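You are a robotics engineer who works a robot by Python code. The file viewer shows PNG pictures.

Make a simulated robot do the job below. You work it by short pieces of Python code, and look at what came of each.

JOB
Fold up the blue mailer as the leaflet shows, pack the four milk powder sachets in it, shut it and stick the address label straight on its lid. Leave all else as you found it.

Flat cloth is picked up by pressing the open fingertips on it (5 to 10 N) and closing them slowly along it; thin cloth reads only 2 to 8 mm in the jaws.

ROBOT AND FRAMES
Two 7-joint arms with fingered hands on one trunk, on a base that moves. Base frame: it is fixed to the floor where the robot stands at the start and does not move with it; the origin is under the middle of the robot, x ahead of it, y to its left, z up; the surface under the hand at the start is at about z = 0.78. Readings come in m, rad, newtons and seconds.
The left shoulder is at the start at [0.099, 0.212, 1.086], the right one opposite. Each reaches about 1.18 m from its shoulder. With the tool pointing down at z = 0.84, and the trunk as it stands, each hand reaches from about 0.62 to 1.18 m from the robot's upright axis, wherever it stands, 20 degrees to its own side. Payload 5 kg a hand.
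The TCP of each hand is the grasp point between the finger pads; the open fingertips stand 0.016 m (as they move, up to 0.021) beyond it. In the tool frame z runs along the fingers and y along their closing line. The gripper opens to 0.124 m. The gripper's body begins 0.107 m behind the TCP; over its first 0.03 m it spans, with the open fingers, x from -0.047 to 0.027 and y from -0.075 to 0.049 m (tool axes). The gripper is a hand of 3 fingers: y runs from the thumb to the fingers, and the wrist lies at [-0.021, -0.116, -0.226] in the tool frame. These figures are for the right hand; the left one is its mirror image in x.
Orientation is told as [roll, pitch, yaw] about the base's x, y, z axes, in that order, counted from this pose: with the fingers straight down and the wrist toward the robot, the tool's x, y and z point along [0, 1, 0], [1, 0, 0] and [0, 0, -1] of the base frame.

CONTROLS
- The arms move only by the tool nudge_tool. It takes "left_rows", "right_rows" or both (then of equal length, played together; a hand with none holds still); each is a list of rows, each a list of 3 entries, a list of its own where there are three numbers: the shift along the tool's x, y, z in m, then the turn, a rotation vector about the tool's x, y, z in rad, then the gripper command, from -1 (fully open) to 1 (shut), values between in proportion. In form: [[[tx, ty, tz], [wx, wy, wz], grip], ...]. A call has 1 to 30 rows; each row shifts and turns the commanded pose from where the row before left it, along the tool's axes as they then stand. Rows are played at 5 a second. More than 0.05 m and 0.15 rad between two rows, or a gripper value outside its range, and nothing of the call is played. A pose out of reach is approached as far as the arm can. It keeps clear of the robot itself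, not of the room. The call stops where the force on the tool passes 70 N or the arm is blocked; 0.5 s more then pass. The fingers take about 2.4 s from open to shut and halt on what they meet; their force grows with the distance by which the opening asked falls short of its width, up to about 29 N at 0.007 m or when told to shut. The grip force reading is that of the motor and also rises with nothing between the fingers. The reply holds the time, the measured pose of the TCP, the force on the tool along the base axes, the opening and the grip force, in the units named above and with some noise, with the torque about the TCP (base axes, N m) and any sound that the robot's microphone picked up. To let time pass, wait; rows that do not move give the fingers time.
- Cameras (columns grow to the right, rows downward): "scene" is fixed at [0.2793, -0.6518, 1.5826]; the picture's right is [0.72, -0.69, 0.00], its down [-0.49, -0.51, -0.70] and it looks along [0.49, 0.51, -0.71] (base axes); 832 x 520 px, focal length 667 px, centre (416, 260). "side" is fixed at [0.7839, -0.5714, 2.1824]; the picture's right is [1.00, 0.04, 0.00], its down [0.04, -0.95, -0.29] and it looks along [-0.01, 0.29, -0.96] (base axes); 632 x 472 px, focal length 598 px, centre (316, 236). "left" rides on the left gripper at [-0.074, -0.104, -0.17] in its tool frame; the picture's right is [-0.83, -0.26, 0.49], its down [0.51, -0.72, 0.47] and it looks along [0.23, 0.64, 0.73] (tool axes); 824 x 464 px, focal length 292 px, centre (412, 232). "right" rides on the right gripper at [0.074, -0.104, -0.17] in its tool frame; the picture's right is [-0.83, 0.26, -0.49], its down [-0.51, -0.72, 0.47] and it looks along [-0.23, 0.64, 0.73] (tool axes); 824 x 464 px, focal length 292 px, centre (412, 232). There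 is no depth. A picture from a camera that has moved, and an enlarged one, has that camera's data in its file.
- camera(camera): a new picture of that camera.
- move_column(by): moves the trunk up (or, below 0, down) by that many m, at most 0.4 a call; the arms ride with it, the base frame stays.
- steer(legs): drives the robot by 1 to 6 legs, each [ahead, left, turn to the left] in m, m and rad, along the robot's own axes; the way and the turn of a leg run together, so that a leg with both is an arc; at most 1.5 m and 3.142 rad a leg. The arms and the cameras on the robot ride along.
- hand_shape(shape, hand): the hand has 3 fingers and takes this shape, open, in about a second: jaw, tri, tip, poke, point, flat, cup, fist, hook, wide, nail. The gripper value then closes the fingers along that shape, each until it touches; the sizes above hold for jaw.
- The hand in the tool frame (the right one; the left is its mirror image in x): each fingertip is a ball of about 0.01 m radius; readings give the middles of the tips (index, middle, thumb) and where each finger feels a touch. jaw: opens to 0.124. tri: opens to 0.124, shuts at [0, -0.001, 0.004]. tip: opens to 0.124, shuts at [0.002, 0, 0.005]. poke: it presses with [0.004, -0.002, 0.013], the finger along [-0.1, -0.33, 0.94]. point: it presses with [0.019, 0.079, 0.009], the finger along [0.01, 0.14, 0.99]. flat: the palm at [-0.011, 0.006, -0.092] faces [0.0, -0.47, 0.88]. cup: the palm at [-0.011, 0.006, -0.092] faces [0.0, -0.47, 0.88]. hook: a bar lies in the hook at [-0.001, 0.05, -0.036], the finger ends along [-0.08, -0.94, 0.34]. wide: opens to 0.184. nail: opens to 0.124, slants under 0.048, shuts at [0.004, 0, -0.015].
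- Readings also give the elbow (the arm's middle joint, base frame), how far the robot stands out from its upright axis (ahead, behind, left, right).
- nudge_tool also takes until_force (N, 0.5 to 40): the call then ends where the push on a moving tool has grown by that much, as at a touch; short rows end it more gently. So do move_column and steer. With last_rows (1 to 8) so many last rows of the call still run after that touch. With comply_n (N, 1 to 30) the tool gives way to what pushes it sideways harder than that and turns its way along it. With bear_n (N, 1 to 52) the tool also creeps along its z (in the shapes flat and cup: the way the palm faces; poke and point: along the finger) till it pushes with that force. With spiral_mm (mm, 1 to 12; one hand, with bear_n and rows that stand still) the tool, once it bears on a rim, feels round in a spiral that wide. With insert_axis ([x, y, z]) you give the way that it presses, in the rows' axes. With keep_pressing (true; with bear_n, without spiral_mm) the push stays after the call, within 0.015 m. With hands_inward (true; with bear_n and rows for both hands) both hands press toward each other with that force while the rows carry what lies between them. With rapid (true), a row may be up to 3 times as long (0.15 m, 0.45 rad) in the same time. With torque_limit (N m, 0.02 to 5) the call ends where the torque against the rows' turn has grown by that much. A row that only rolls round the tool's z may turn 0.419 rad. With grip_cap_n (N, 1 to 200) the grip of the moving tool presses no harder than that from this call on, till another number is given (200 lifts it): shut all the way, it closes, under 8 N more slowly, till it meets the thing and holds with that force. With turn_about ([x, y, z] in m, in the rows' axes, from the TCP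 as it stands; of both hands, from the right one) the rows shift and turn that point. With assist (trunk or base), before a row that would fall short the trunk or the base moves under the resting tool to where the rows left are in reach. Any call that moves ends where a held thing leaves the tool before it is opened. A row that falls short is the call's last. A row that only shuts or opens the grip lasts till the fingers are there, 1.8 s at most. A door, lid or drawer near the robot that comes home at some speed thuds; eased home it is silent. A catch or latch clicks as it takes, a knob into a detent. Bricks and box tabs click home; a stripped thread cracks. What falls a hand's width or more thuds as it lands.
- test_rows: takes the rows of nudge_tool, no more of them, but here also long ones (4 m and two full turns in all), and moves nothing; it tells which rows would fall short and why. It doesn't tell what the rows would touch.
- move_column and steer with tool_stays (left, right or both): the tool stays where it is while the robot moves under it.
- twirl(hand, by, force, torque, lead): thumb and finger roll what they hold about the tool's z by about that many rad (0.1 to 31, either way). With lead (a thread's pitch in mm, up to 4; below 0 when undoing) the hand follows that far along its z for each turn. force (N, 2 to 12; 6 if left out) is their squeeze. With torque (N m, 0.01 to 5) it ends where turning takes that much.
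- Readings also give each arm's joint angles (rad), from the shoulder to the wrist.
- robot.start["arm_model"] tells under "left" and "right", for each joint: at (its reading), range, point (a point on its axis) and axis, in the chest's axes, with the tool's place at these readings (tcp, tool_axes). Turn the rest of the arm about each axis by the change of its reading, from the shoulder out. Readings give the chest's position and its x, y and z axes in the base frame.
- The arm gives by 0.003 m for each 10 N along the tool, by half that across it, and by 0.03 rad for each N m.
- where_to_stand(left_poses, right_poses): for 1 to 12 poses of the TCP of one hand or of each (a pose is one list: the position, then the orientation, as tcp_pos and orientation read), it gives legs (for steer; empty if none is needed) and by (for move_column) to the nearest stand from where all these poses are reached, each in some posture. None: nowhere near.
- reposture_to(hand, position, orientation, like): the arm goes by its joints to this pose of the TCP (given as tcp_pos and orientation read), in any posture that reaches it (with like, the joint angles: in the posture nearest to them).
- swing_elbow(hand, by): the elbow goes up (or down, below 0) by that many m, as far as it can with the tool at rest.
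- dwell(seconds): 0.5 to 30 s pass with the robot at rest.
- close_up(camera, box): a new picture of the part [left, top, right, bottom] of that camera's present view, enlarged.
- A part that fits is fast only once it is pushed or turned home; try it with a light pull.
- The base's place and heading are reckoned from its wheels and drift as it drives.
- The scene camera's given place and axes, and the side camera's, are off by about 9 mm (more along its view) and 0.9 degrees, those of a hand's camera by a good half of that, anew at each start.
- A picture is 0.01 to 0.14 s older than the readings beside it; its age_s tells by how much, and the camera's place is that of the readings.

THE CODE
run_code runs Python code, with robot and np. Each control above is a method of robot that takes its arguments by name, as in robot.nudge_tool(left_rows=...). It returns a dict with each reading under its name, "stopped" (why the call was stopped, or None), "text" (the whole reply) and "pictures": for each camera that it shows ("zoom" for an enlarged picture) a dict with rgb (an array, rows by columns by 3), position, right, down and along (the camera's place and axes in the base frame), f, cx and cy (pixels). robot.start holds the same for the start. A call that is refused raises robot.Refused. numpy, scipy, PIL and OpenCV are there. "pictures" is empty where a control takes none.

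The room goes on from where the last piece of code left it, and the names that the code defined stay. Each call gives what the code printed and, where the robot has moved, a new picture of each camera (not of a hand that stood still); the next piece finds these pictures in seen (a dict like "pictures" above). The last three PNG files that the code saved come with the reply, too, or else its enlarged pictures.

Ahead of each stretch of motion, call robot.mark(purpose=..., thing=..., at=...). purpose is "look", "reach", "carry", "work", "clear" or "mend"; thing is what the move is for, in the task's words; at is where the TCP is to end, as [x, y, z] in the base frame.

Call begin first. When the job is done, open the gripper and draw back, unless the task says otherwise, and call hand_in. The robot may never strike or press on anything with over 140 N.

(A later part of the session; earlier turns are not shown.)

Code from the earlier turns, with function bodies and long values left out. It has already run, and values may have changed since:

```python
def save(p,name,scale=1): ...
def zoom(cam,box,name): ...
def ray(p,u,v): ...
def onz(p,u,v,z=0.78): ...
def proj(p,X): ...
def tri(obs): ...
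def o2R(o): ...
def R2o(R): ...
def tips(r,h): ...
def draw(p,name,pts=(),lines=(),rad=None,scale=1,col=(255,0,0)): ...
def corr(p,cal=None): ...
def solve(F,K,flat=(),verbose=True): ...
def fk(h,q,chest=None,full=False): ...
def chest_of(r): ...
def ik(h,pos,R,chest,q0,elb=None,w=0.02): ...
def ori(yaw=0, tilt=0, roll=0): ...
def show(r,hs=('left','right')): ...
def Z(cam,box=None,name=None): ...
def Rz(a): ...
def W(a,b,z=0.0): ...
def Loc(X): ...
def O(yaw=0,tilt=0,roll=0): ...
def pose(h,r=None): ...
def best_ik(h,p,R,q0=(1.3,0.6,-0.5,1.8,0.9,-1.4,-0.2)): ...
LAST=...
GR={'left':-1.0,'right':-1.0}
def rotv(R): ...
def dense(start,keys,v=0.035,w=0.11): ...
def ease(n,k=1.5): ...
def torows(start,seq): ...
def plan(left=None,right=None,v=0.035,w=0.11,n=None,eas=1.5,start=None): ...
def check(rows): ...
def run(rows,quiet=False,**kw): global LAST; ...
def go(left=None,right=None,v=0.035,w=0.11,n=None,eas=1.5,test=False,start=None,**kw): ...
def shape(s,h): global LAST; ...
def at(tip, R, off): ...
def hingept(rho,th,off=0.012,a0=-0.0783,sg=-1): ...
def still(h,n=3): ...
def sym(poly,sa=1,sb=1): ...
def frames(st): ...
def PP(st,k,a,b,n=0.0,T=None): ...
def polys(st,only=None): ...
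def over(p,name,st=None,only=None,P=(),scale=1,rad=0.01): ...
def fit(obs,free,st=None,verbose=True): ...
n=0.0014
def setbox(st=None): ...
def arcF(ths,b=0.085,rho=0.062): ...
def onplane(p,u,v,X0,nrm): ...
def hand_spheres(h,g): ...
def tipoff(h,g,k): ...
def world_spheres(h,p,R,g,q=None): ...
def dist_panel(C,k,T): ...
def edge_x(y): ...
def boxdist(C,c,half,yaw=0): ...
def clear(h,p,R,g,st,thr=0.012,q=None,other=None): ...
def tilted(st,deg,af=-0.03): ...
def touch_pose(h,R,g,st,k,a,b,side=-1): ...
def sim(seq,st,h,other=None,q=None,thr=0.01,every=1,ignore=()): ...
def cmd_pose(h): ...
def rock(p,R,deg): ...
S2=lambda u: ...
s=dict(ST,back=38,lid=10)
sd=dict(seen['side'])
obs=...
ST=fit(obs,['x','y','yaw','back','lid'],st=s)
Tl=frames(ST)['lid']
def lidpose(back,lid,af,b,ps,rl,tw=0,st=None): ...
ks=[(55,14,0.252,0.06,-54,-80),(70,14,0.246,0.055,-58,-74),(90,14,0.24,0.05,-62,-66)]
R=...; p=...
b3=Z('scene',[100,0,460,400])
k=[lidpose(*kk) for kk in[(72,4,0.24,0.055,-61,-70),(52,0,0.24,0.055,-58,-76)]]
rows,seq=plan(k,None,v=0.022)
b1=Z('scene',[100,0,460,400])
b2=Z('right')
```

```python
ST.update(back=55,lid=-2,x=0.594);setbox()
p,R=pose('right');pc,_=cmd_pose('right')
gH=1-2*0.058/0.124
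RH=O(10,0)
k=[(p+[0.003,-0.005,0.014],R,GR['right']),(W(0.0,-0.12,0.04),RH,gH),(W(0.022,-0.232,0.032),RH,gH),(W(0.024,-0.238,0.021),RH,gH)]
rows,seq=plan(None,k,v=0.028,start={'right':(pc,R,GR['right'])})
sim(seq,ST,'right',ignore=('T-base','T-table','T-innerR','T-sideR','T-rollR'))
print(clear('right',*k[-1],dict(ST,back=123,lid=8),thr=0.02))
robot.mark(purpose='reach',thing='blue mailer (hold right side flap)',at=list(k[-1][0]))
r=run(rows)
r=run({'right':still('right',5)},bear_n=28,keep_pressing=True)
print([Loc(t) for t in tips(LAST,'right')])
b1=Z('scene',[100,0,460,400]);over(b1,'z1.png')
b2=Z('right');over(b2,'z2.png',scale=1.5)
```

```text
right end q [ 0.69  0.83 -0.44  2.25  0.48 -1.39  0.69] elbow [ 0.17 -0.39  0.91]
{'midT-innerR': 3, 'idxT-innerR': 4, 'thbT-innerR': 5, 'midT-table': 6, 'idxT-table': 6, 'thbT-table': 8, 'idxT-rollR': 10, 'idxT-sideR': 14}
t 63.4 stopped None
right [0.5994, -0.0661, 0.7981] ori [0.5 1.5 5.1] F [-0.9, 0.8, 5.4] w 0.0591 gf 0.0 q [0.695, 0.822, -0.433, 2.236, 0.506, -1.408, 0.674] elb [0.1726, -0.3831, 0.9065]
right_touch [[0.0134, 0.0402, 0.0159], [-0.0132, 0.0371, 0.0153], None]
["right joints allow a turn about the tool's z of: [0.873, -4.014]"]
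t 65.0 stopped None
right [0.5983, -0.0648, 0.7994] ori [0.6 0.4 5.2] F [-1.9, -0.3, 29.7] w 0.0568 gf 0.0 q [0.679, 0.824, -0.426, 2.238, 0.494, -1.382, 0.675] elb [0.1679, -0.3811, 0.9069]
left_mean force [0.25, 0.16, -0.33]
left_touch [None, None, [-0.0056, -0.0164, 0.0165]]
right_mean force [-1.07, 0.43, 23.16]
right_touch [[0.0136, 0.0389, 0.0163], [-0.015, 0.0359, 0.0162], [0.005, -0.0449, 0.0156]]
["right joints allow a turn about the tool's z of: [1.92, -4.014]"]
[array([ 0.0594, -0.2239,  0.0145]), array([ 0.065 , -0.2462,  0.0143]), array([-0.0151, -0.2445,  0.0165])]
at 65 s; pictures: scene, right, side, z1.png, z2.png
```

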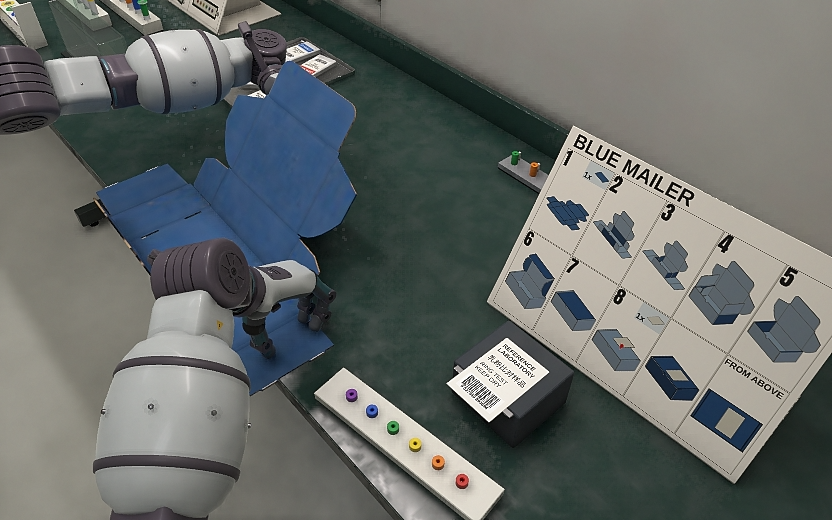

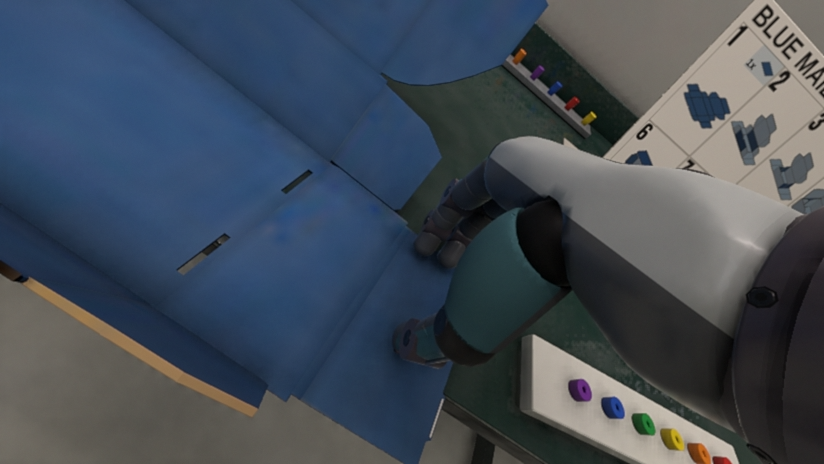

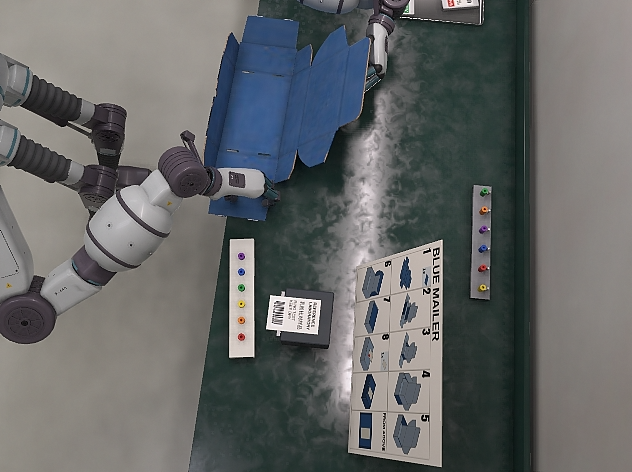

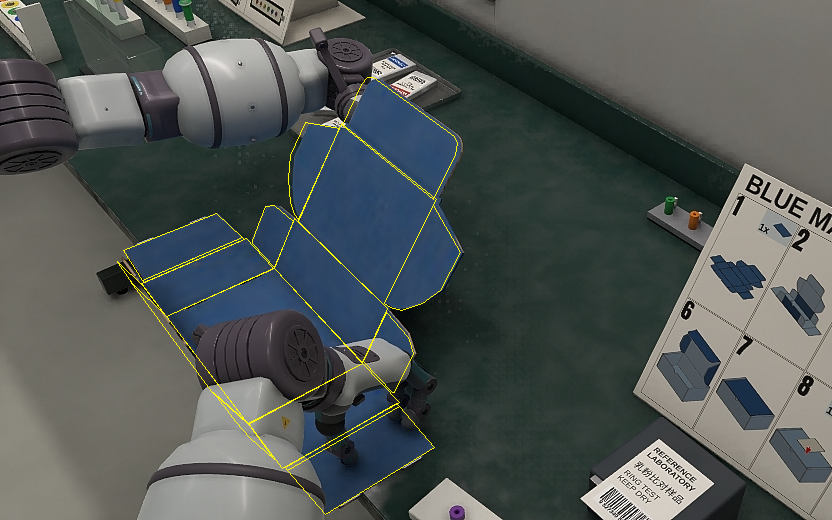

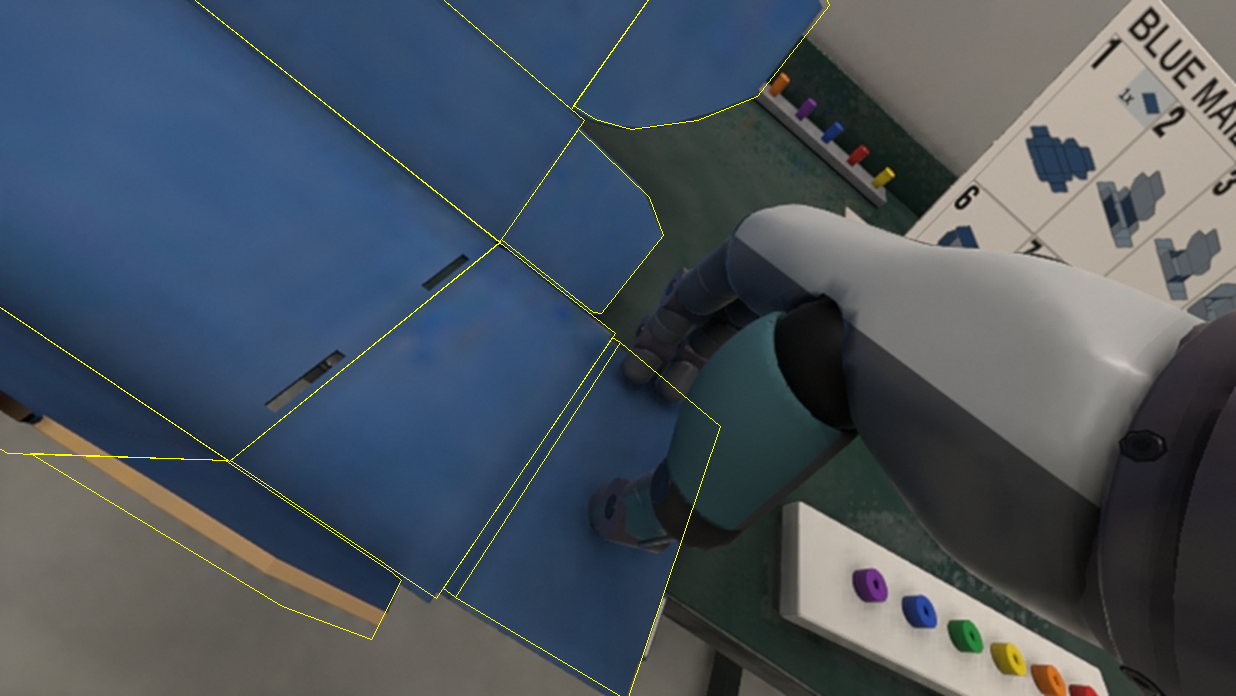

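```python
ST['front']=76
ks=[(62,3,0.24,0.055,-59,-74),(80,7,0.24,0.05,-62,-68),(100,8,0.237,0.045,-62,-58),(124,8,0.232,0.04,-60,-46)]
k=[lidpose(*kk) for kk in ks]
rows,seq=plan(k,None,v=0.02);rows['left']+=still('left',2)
sim(seq,lambda u:dict(ST,back=124,lid=8),'left',every=100);check(rows)
robot.mark(purpose='work',thing='blue mailer (over-fold back wall)',at=list(k[-1][0]))
r=run(rows)
s=dict(ST,back=124,lid=8)
b1=Z('scene',[50,0,410,400]);over(b1,'z1.png',s)
b2=Z('right');over(b2,'z2.png',s,scale=1.5)
```

```text
left 12 [0.599 0.204 0.913]  {'thbT-lid': 0, 'midT-lid': 8, 'idxT-lid': 10}
left end q [ 1.24  0.69 -0.8   1.74  1.85 -1.31 -0.03] elbow [0.36 0.66 0.97]
15 rows: every row is in reach
left fingertips at the last pose, as now bent (base frame): [[0.597, 0.188, 0.916], [0.61, 0.197, 0.899], [0.591, 0.212, 0.912]]
t 69.3 stopped None
left [0.5988, 0.2018, 0.9132] ori [-46.    0.2 -60.1] F [0.2, 0.4, 1.0] w 0.003 gf 0.1 q [1.272, 0.7, -0.843, 1.744, 1.866, -1.286, -0.03] elb [0.3619, 0.6681, 0.9757]
left_mean force [0.67, -0.19, 1.26]
left_touch [None, None, [-0.0042, -0.0171, 0.0163]]
right_mean force [-0.88, -0.45, 27.47]
right_touch [[0.0146, 0.0447, 0.0159], [-0.0139, 0.0358, 0.0156], [0.0052, -0.0469, 0.0158]]
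["left joints allow a turn about the tool's z of: [2.443, -3.665]"]
at 69 s; pictures: scene, right, left, side, z1.png, z2.png
```

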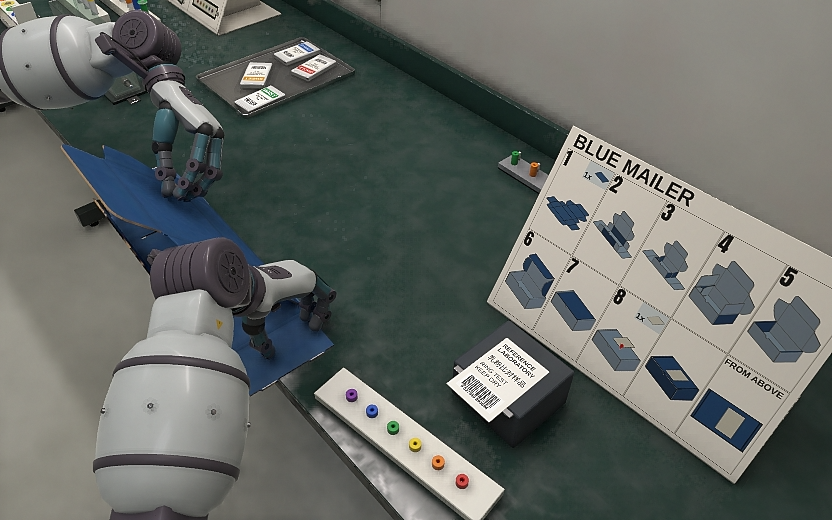

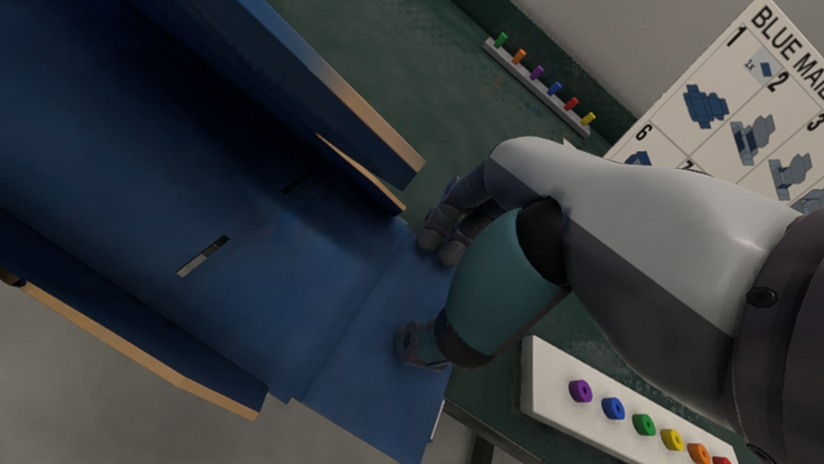

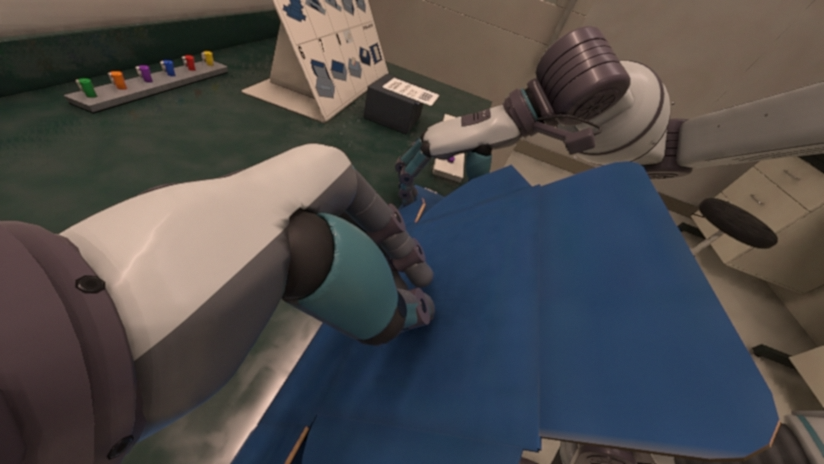

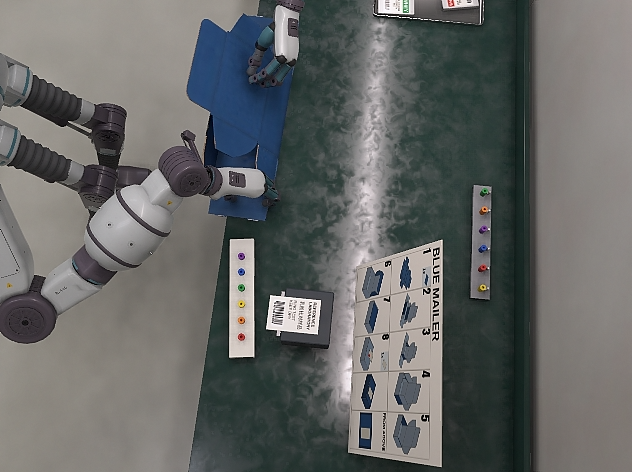

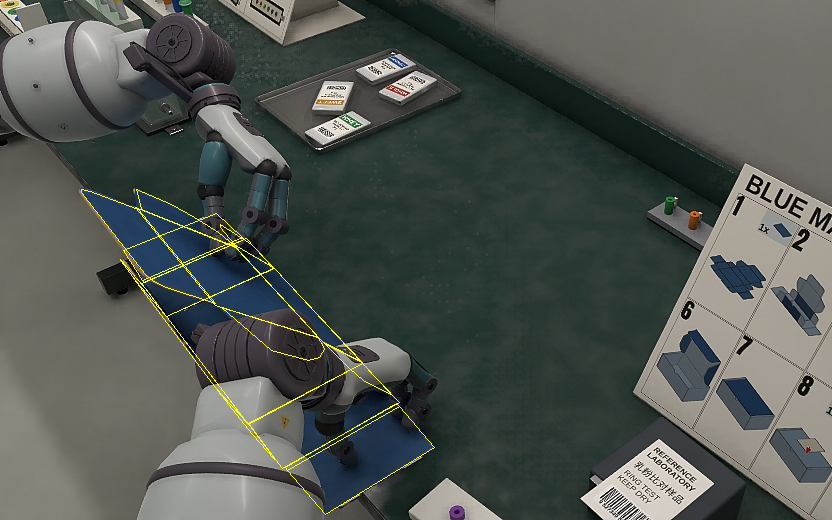

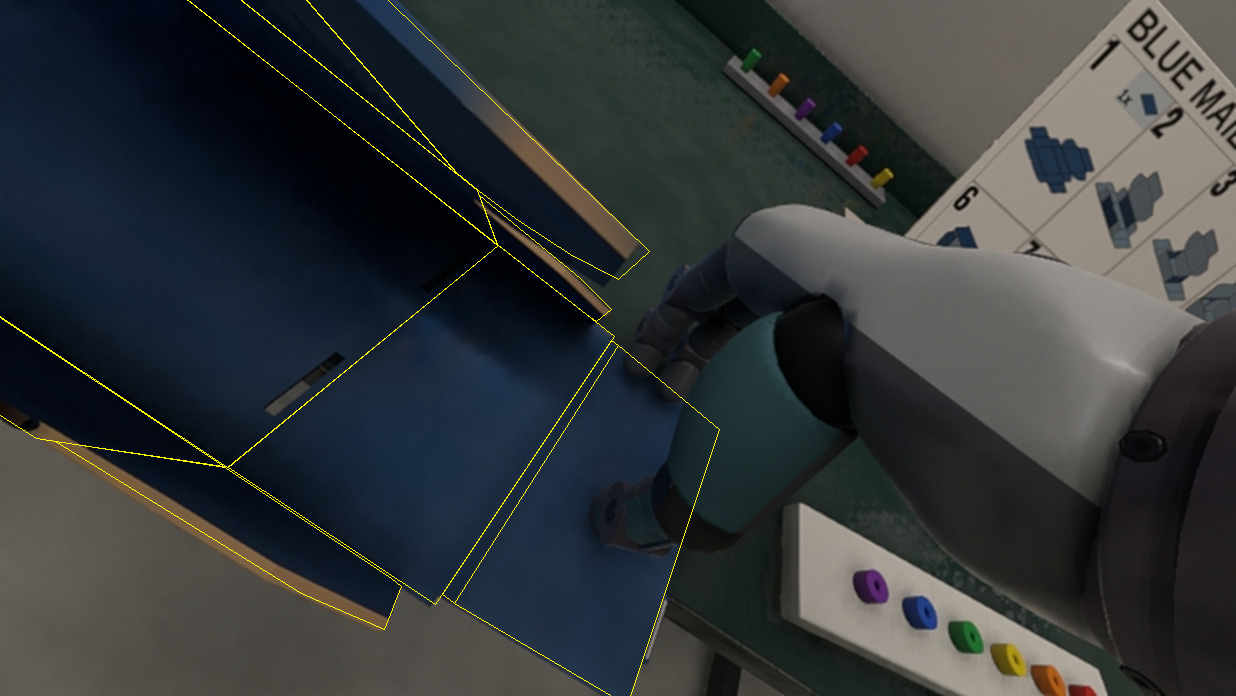

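```python
k=[lidpose(*kk) for kk in[(105,4,0.235,0.045,-60,-52),(84,0,0.238,0.06,-60,-58)]]
robot.mark(purpose='clear',thing='blue mailer (back wall)',at=list(k[-1][0]))
rows,seq=plan(k,None,v=0.025)
r=run(rows)
s=dict(ST,back=90,lid=0)
b1=Z('scene',[50,0,410,400]);over(b1,'z1.png',s)
b2=Z('right');over(b2,'z2.png',s,scale=1.5)
b3=Z('side',[180,0,340,225]);over(b3,'z3.png',s)
```

```text
t 71.1 stopped None
left [0.7141, 0.2171, 0.9413] ori [-57.8  -0.2 -60. ] F [-0.2, 0.7, -0.4] w 0.0018 gf 0.0 q [1.412, 0.52, -0.813, 1.271, 2.033, -1.496, -0.145] elb [0.4304, 0.5973, 0.9887]
right_touch [[0.0146, 0.0412, 0.0155], [-0.0157, 0.0338, 0.0145], [0.0048, -0.0391, 0.0162]]
["left joints allow a turn about the tool's z of: [1.047, -2.793]"]
at 71 s; pictures: scene, right, left, side, z1.png, z2.png, z3.png
```

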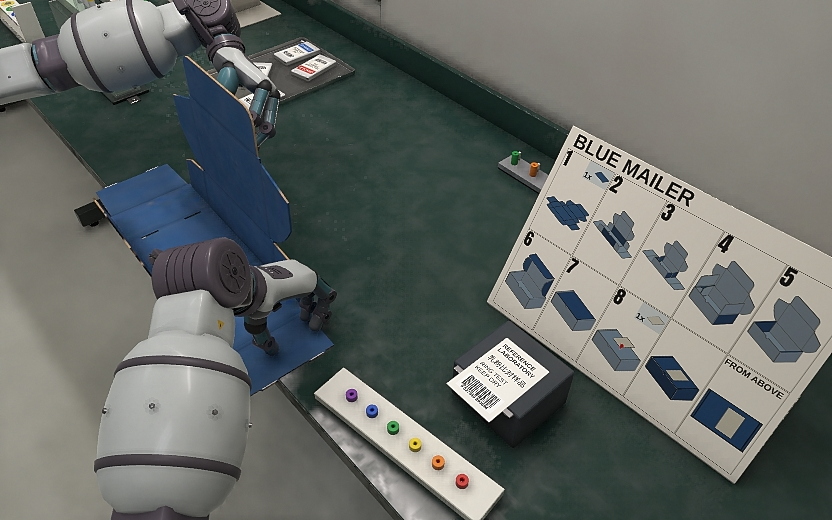

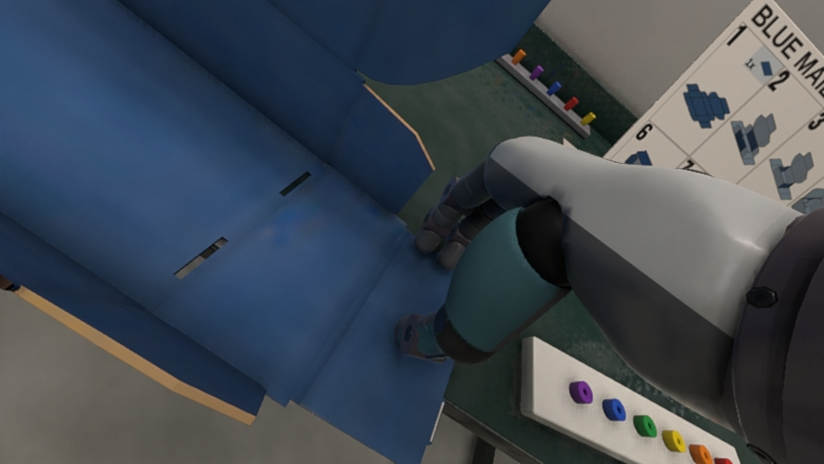

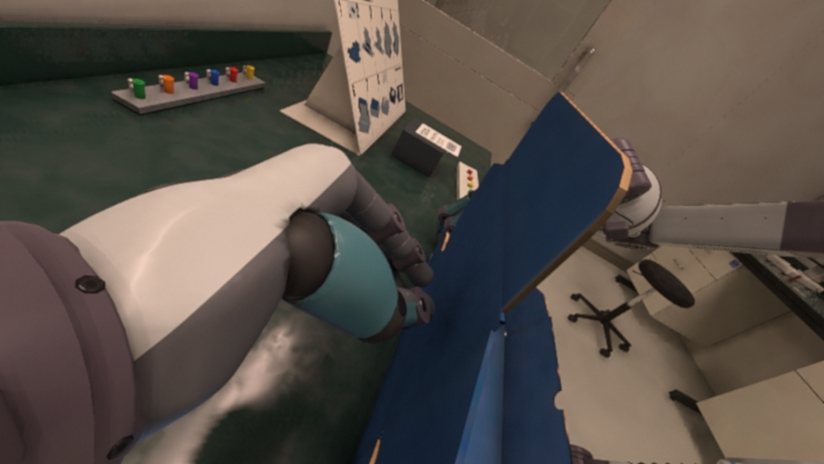

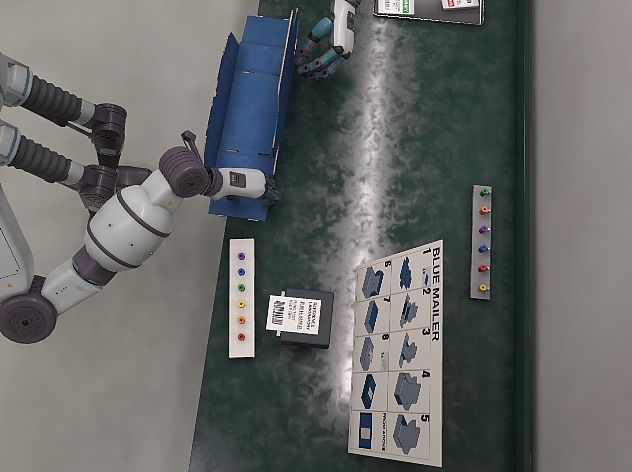

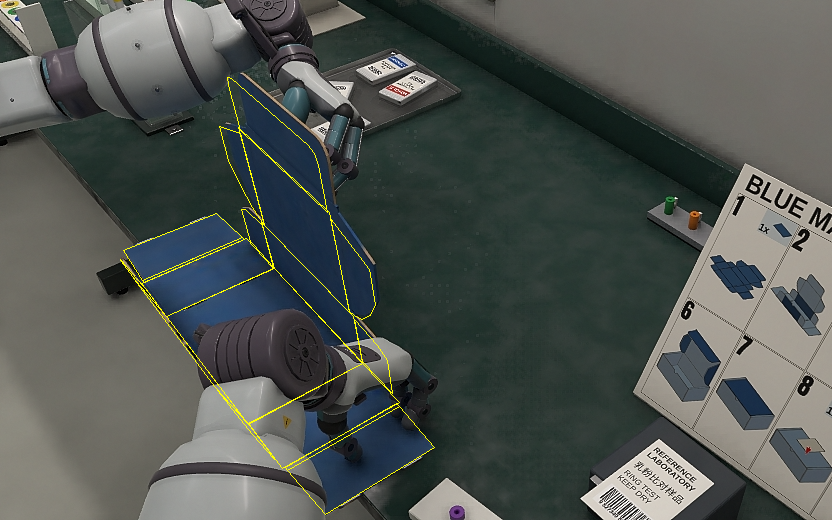

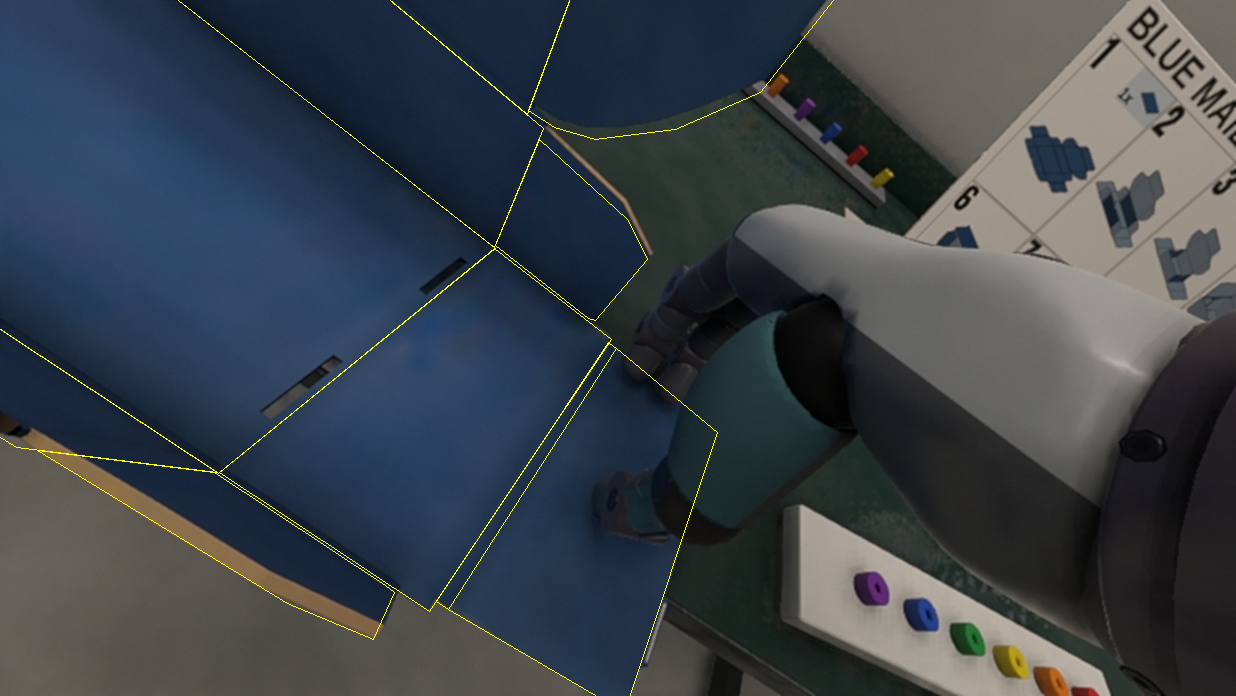

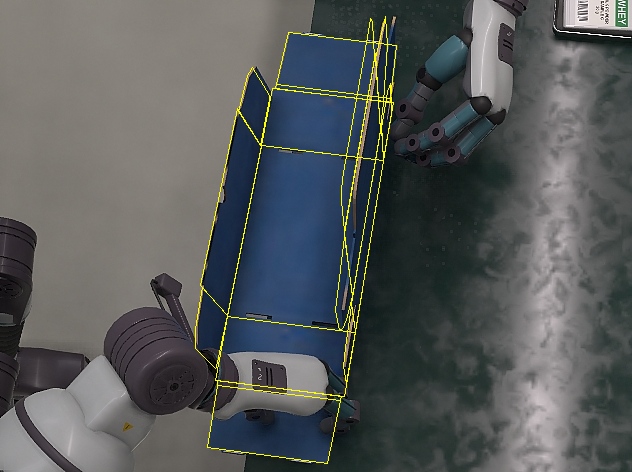

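```python
ST.update(back=89,lid=0,front=77)
def frontpose(th,rho=0.066,b=-0.085,yaw=-40,tilt=40,gap=0):
    s=dict(ST,front=th);R=O(yaw,tilt);p=touch_pose('left',R,0.95,s,'front',-0.0783-rho,b)
    return p-frames(s)['front'][0][:,2]*gap,R,0.95
p,R=pose('left')
k=[(W(0.115,0.20,0.17),O(-55,5,-50),0.95),(W(0.03,0.25,0.17),O(-50,15,-35),0.95),(W(-0.08,0.10,0.15),O(-42,30,-8),0.95),(W(-0.125,-0.05,0.10),O(-40,38),0.95),frontpose(77,gap=0.008)]
k2=[frontpose(t) for t in(90,105,115,124)]
rows,seq=plan(k,None,v=0.035)
q=sim(seq,ST,'left');check(rows)
rows2,seq2=plan(k2,None,v=0.014,start={'left':k[-1]})
for kk,t in zip(k2,(90,105,115,124)): print(clear('left',*kk,dict(ST,front=t),other=world_spheres('right',*pose('right'),GR['right'],LAST['right_joint angles'])))
```

```text
left 14 [0.504 0.242 0.921] ikerr 0.003 0.007 {}
left 15 [0.491 0.21  0.912] ikerr 0.011 0.024 {}
left 16 [0.479 0.178 0.901] ikerr 0.015 0.028 {}
left 17 [0.469 0.148 0.888] ikerr 0.012 0.020 {}
left 18 [0.462 0.122 0.87 ]  {'midT-front': 8}
left 19 [0.457 0.104 0.849]  {'midT-front': 2, 'mid-front': 8}
left 20 [0.455 0.095 0.837]  {'mid-front': 0, 'midT-front': 1}
left end q [ 0.38  0.56 -0.73  2.43  0.03 -0.61  0.31] elbow [0.05 0.62 0.81]
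21 rows: left hand would fall short: row 16, 17, 18 (row 16: joint 4 at its end (1 is at the shoulder); short by 0.022 m and 0.035 rad; another posture of the arm reaches the last pose; with assist the robot looks for a place from which the rows are in reach)
left fingertips at the last pose, as now bent (base frame): [[0.458, 0.08, 0.842], [0.474, 0.096, 0.842], [0.45, 0.098, 0.828]]
{'midT-front': -3, 'mid-front': 0}
{'midT-front': 0, 'mid-front': 4}
{'midT-front': 0, 'mid-front': 7}
{'midT-front': 0, 'mid-front': 10}
at 71 s; pictures: scene, side
```

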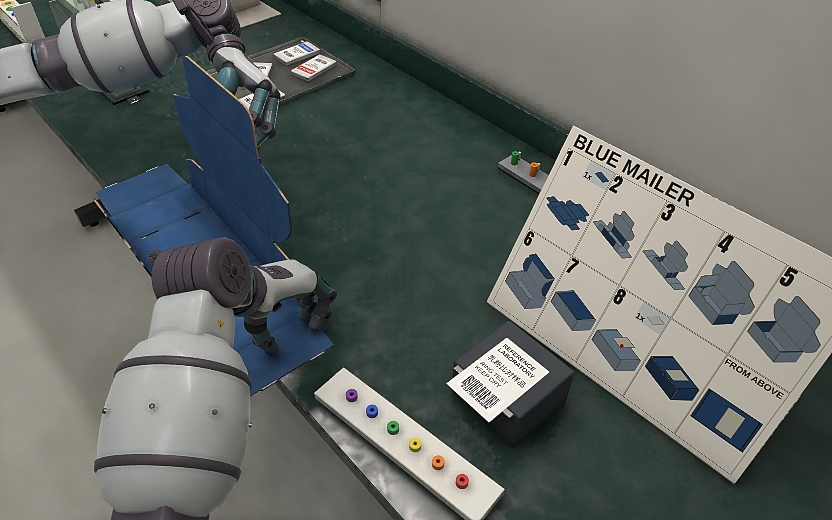

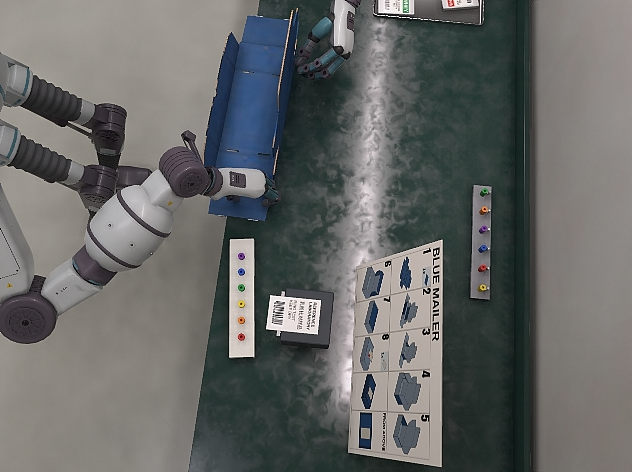

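```python
fp=lambda t,gap=0: frontpose(t,0.064,-0.085,-48,48,gap)
k=[(W(0.115,0.20,0.165),O(-58,8,-48),0.95),(W(0.035,0.245,0.16),O(-62,25,-28),0.95),(W(-0.06,0.09,0.135),O(-60,45,-5),0.95),(W(-0.125,-0.045,0.112),O(-52,48),0.95),fp(77,0.012)]
k2=[fp(t) for t in(90,105,115,124)]
rows,seq=plan(k,None,v=0.035)
q=sim(seq,ST,'left');check(rows)
for kk,t in zip(k2,(90,105,115,124)): print(clear('left',*kk,dict(ST,front=t),other=world_spheres('right',*pose('right'),GR['right'],LAST['right_joint angles'])))
```

```text
left 20 [0.454 0.105 0.846]  {'midT-front': 7}
left 21 [0.452 0.098 0.832]  {'mid-front': 5, 'midT-front': 7}
left end q [ 0.21  0.45 -0.49  2.35  0.8  -0.45 -0.52] elbow [-0.02  0.57  0.8 ]
22 rows: every row is in reach
left fingertips at the last pose, as now bent (base frame): [[0.453, 0.082, 0.839], [0.471, 0.096, 0.839], [0.449, 0.1, 0.823]]
{'midT-front': -1, 'mid-front': 0}
{'midT-front': 0, 'mid-front': 5}
{'midT-front': 0, 'mid-front': 9}
{'midT-front': 0, 'thbT-front': 10, 'mid-front': 12}
at 71 s; pictures: scene, side
```

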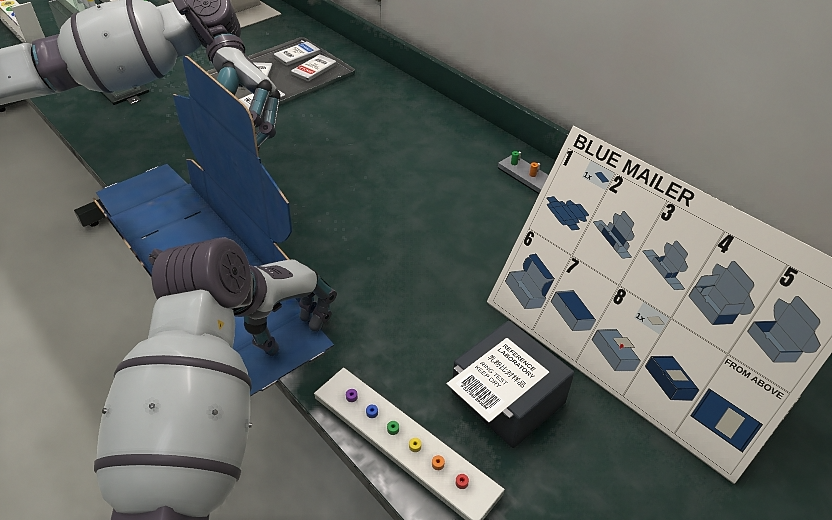

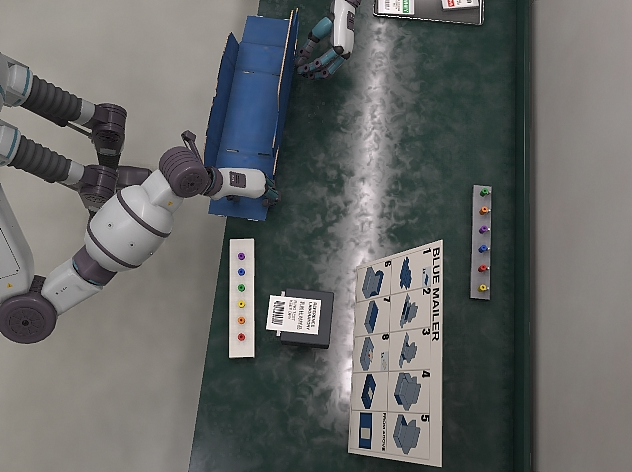

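```python
robot.mark(purpose='mend',thing='blue mailer (front wall, pulled out while sliding)',at=list(k2[-1][0]))
r=run(rows)
rows,seq=plan(k2,None,v=0.014);rows['left']+=still('left',2)
r=run(rows)
s=dict(ST,front=122)
b2=Z('right');over(b2,'z2.png',s,scale=1.5)
b3=Z('side',[180,0,340,225]);over(b3,'z3.png',s)
```

```text
t 76.5 stopped None
left [0.4518, 0.0958, 0.8335] ori [ -0.2 -48.1 -52.4] F [0.0, -0.6, 1.7] w 0.0018 gf 0.1 q [0.243, 0.499, -0.546, 2.351, 0.693, -0.403, -0.387] elb [0.0003, 0.5946, 0.8062]
right_touch [[0.0147, 0.0416, 0.0154], [-0.0169, 0.0341, 0.0163], [0.0055, -0.0397, 0.0164]]
["left joints allow a turn about the tool's z of: [5.061, -0.524]"]
t 78.7 stopped None
left [0.515, 0.0936, 0.836] ori [ -0.3 -47.7 -52.4] F [-2.9, 2.1, 1.1] w 0.0021 gf 0.1 q [0.394, 0.483, -0.552, 2.257, 0.75, -0.438, -0.356] elb [0.0658, 0.5865, 0.7965]
left_mean force [-3.51, 0.53, 0.92]
left_touch [None, [0.0209, 0.0055, 0.0145], None]
right_mean force [3.65, 0.55, 27.19]
right_touch [[0.014, 0.0426, 0.016], [-0.0162, 0.0339, 0.0161], [0.0061, -0.0399, 0.016]]
["left joints allow a turn about the tool's z of: [5.061, -0.524]"]
at 79 s; pictures: scene, left, side, z2.png, z3.png
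```

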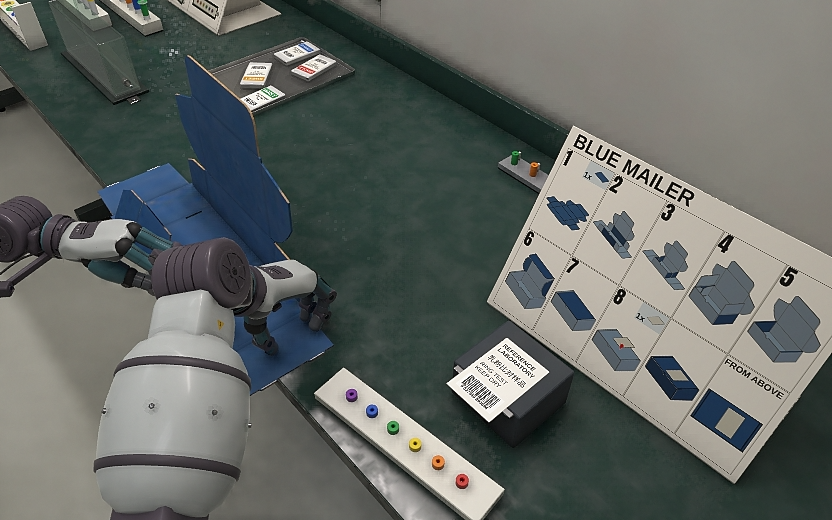

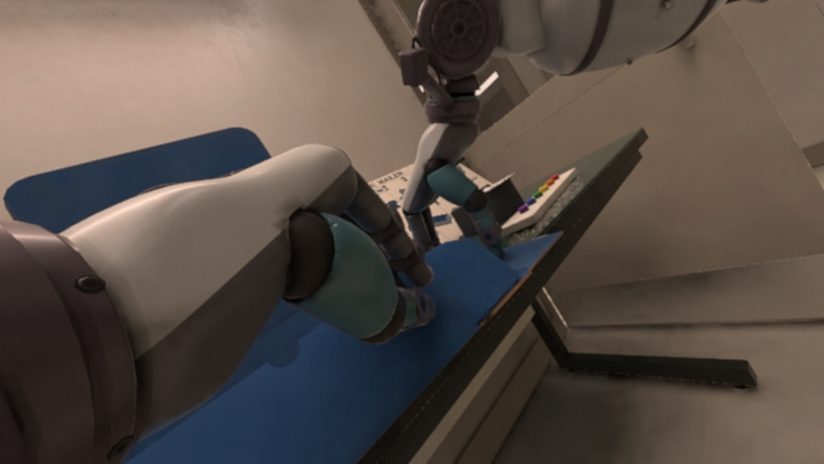

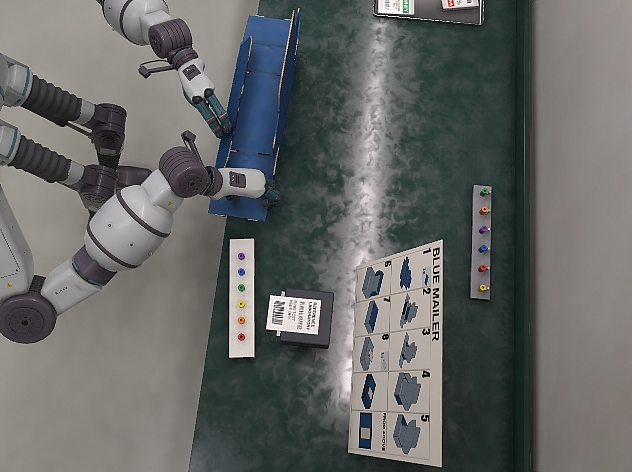

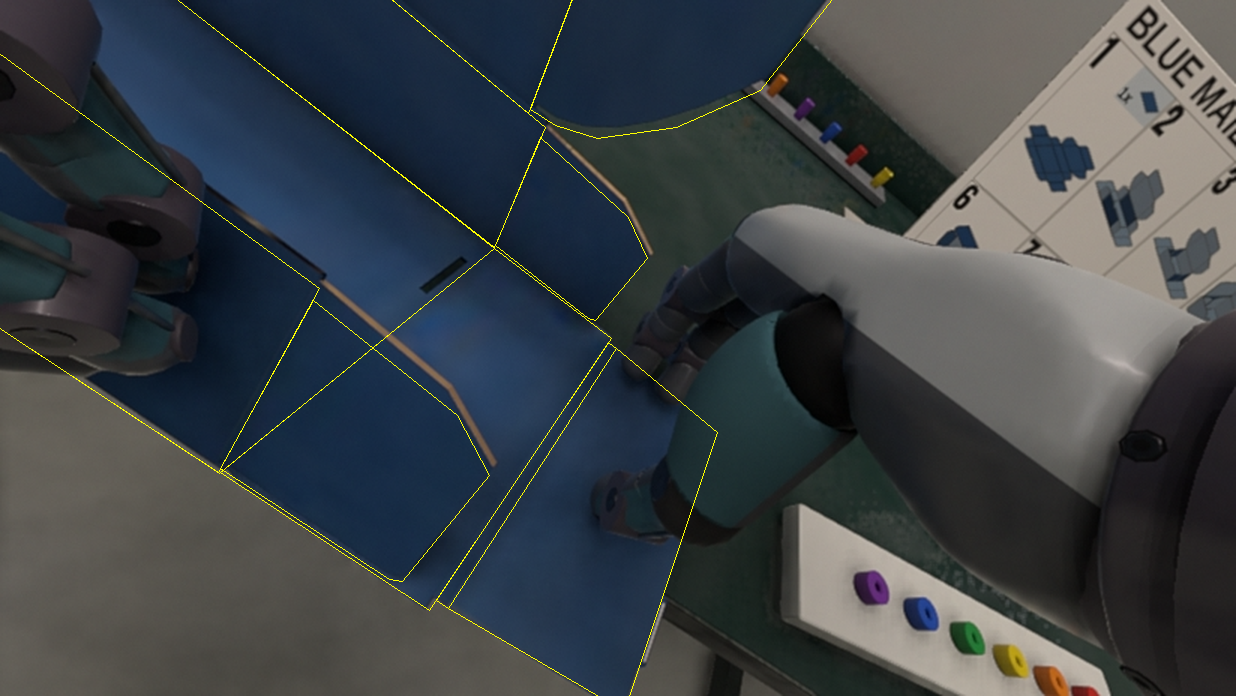

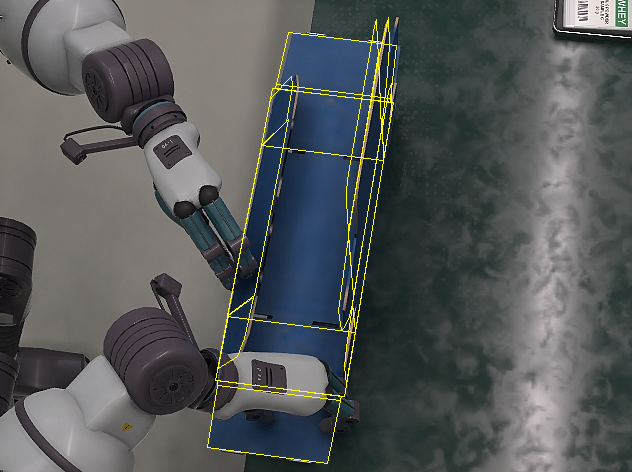

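```python
k=[fp(105),fp(86,0.008)]
robot.mark(purpose='clear',thing='blue mailer (front wall)',at=list(k[-1][0]))
r=go(k,None,v=0.022)
ST.update(front=90,x=0.5945,yaw=-5.0);setbox()
b2=Z('right');over(b2,'z2.png',scale=1.5)
b3=Z('side',[180,0,340,225]);over(b3,'z3.png')
RE={'left':O(0,0,-60),'right':O(0,0,60)}
kl=[(W(-0.115,-0.05,0.115),O(-50,46),0.95),(W(-0.06,0.10,0.15),O(-42,32,-18),0.5),(W(-0.02,0.21,0.13),O(-18,12,-45),-0.5),(W(0.0,0.215,0.05),RE['left'],-1)]
pc,Rc=cmd_pose('right');p,R=pose('right')
kr=[(p+[0,0,0.015],R,GR['right']),(W(0.012,-0.24,0.05),O(5,0,28),-0.7),(W(0.0,-0.215,0.05),RE['right'],-1)]
rows,seq=plan(kl,kr,v=0.035,start={'right':(pc,Rc,GR['right'])})
sim(seq,ST,'left');sim(seq,ST,'right',ignore=('T-innerR','T-table'));check(rows)
```

```text
t 79.9 stopped None
left [0.4672, 0.0972, 0.8364] ori [ -0.1 -47.9 -52.8] F [0.1, 0.0, -0.4] w 0.0017 gf 0.1 q [0.291, 0.51, -0.552, 2.334, 0.703, -0.414, -0.361] elb [0.0197, 0.5973, 0.8048]
right_touch [[0.0137, 0.0409, 0.0167], [-0.016, 0.0338, 0.0161], [0.0058, -0.0403, 0.0168]]
["left joints allow a turn about the tool's z of: [5.061, -0.524]"]
left 16 [0.613 0.388 0.83 ]  {'idxT-earBL': 9}
left end q [ 0.43  0.77 -0.08  1.93  1.59 -0.84  0.33] elbow [0.09 0.71 0.88]
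right 15 [ 0.576 -0.042  0.83 ]  {'idxT-earBR': 10}
right 16 [ 0.576 -0.04   0.83 ]  {'idxT-earBR': 8}
right end q [ 0.25  0.68  0.04  2.11  1.33 -0.77  0.55] elbow [ 0.02 -0.34  0.86]
17 rows: every row is in reach
left fingertips at the last pose, as now bent (base frame): [[0.623, 0.377, 0.835], [0.625, 0.389, 0.815], [0.601, 0.384, 0.829]]
right fingertips at the last pose, as now bent (base frame): [[0.616, -0.034, 0.828], [0.611, -0.048, 0.808], [0.54, -0.033, 0.824]]
at 80 s; pictures: scene, left, side, z2.png, z3.png
```

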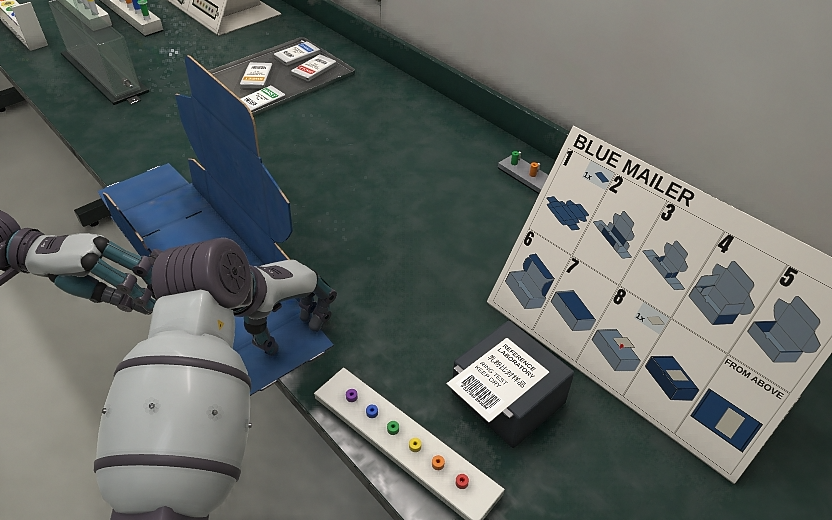

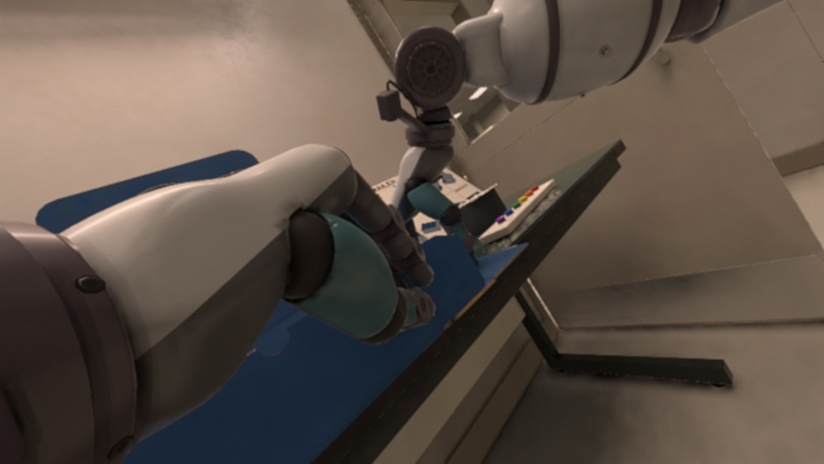

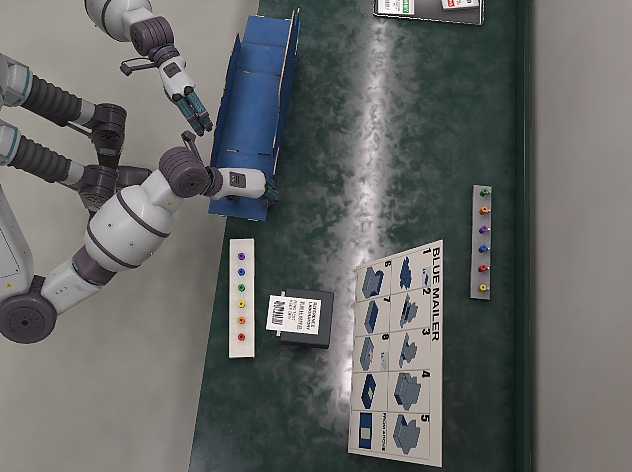

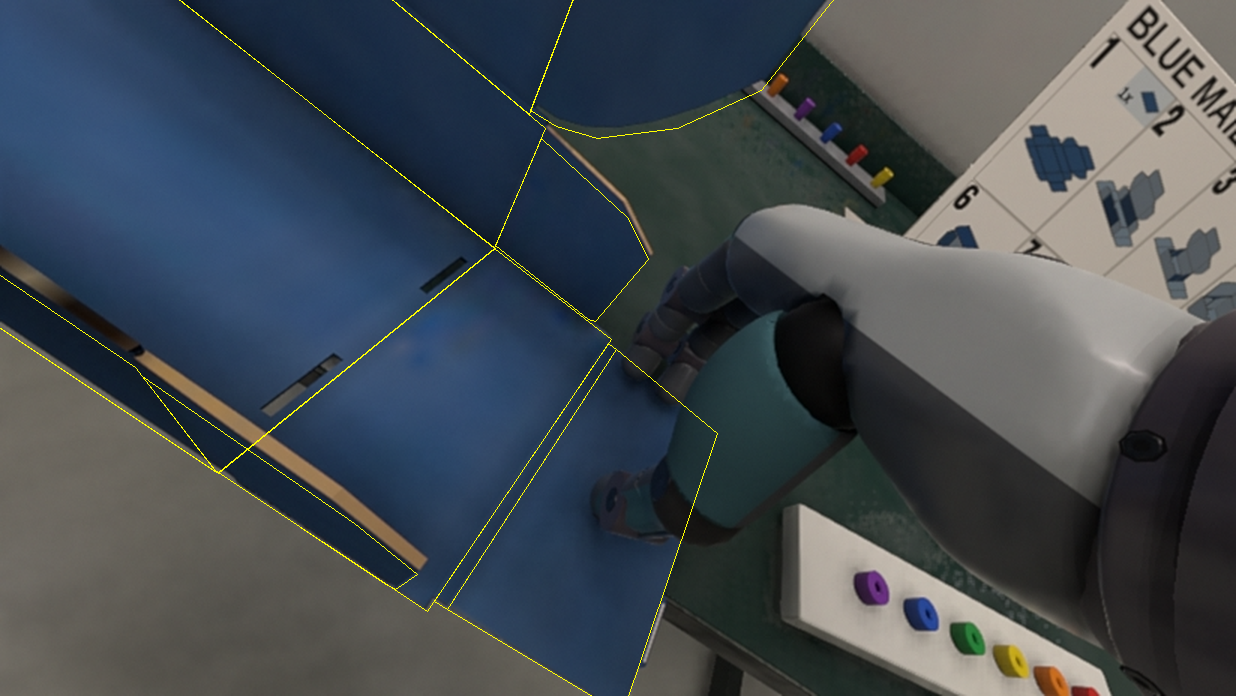

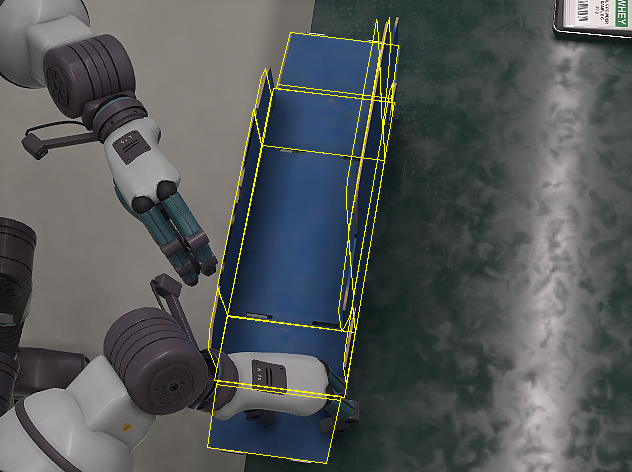

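```python
robot.mark(purpose='reach',thing='blue mailer (ears at both ends)',at=list(kl[-1][0]))
r=run(rows)
shape('wide','left');shape('wide','right')
for h in('left','right'): print([Loc(t) for t in tips(LAST,h)])
b3=Z('side',[130,0,400,260]);over(b3,'z3.png',P=list(tips(LAST,'left'))+list(tips(LAST,'right')))
```

```text
t 84.6 stopped None
left [0.6114, 0.3883, 0.8329] ori [-60.   -0.1  -5. ] F [0.7, -0.2, 0.5] w 0.1152 gf 0.1 q [0.421, 0.768, -0.065, 1.941, 1.59, -0.841, 0.33] elb [0.0864, 0.7102, 0.8827]
right [0.5731, -0.0396, 0.8232] ori [59.2  1.6 -4.8] F [-0.1, 0.1, 0.2] w 0.117 gf 0.0 q [0.248, 0.698, 0.03, 2.108, 1.302, -0.777, 0.585] elb [0.021, -0.3493, 0.8669]
["left joints allow a turn about the tool's z of: [3.142, -2.793]", "right joints allow a turn about the tool's z of: [2.443, -3.491]"]
left wide [[-0.009, 0.0995, -0.0186], [0.0158, 0.0989, -0.0165], [-0.0001, -0.1024, -0.0182]] 0.1825
right wide [[0.0083, 0.1, -0.0178], [-0.0152, 0.1008, -0.0175], [-0.0015, -0.1017, -0.0176]] 0.1823
[array([0.0995, 0.2257, 0.0703]), array([0.0995, 0.2387, 0.0478]), array([-0.105 ,  0.231 ,  0.0608])]
[array([ 0.0979, -0.2255,  0.0565]), array([ 0.0981, -0.2372,  0.0362]), array([-0.104 , -0.231 ,  0.0537])]
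at 87 s; pictures: scene, right, left, side, z3.png
```

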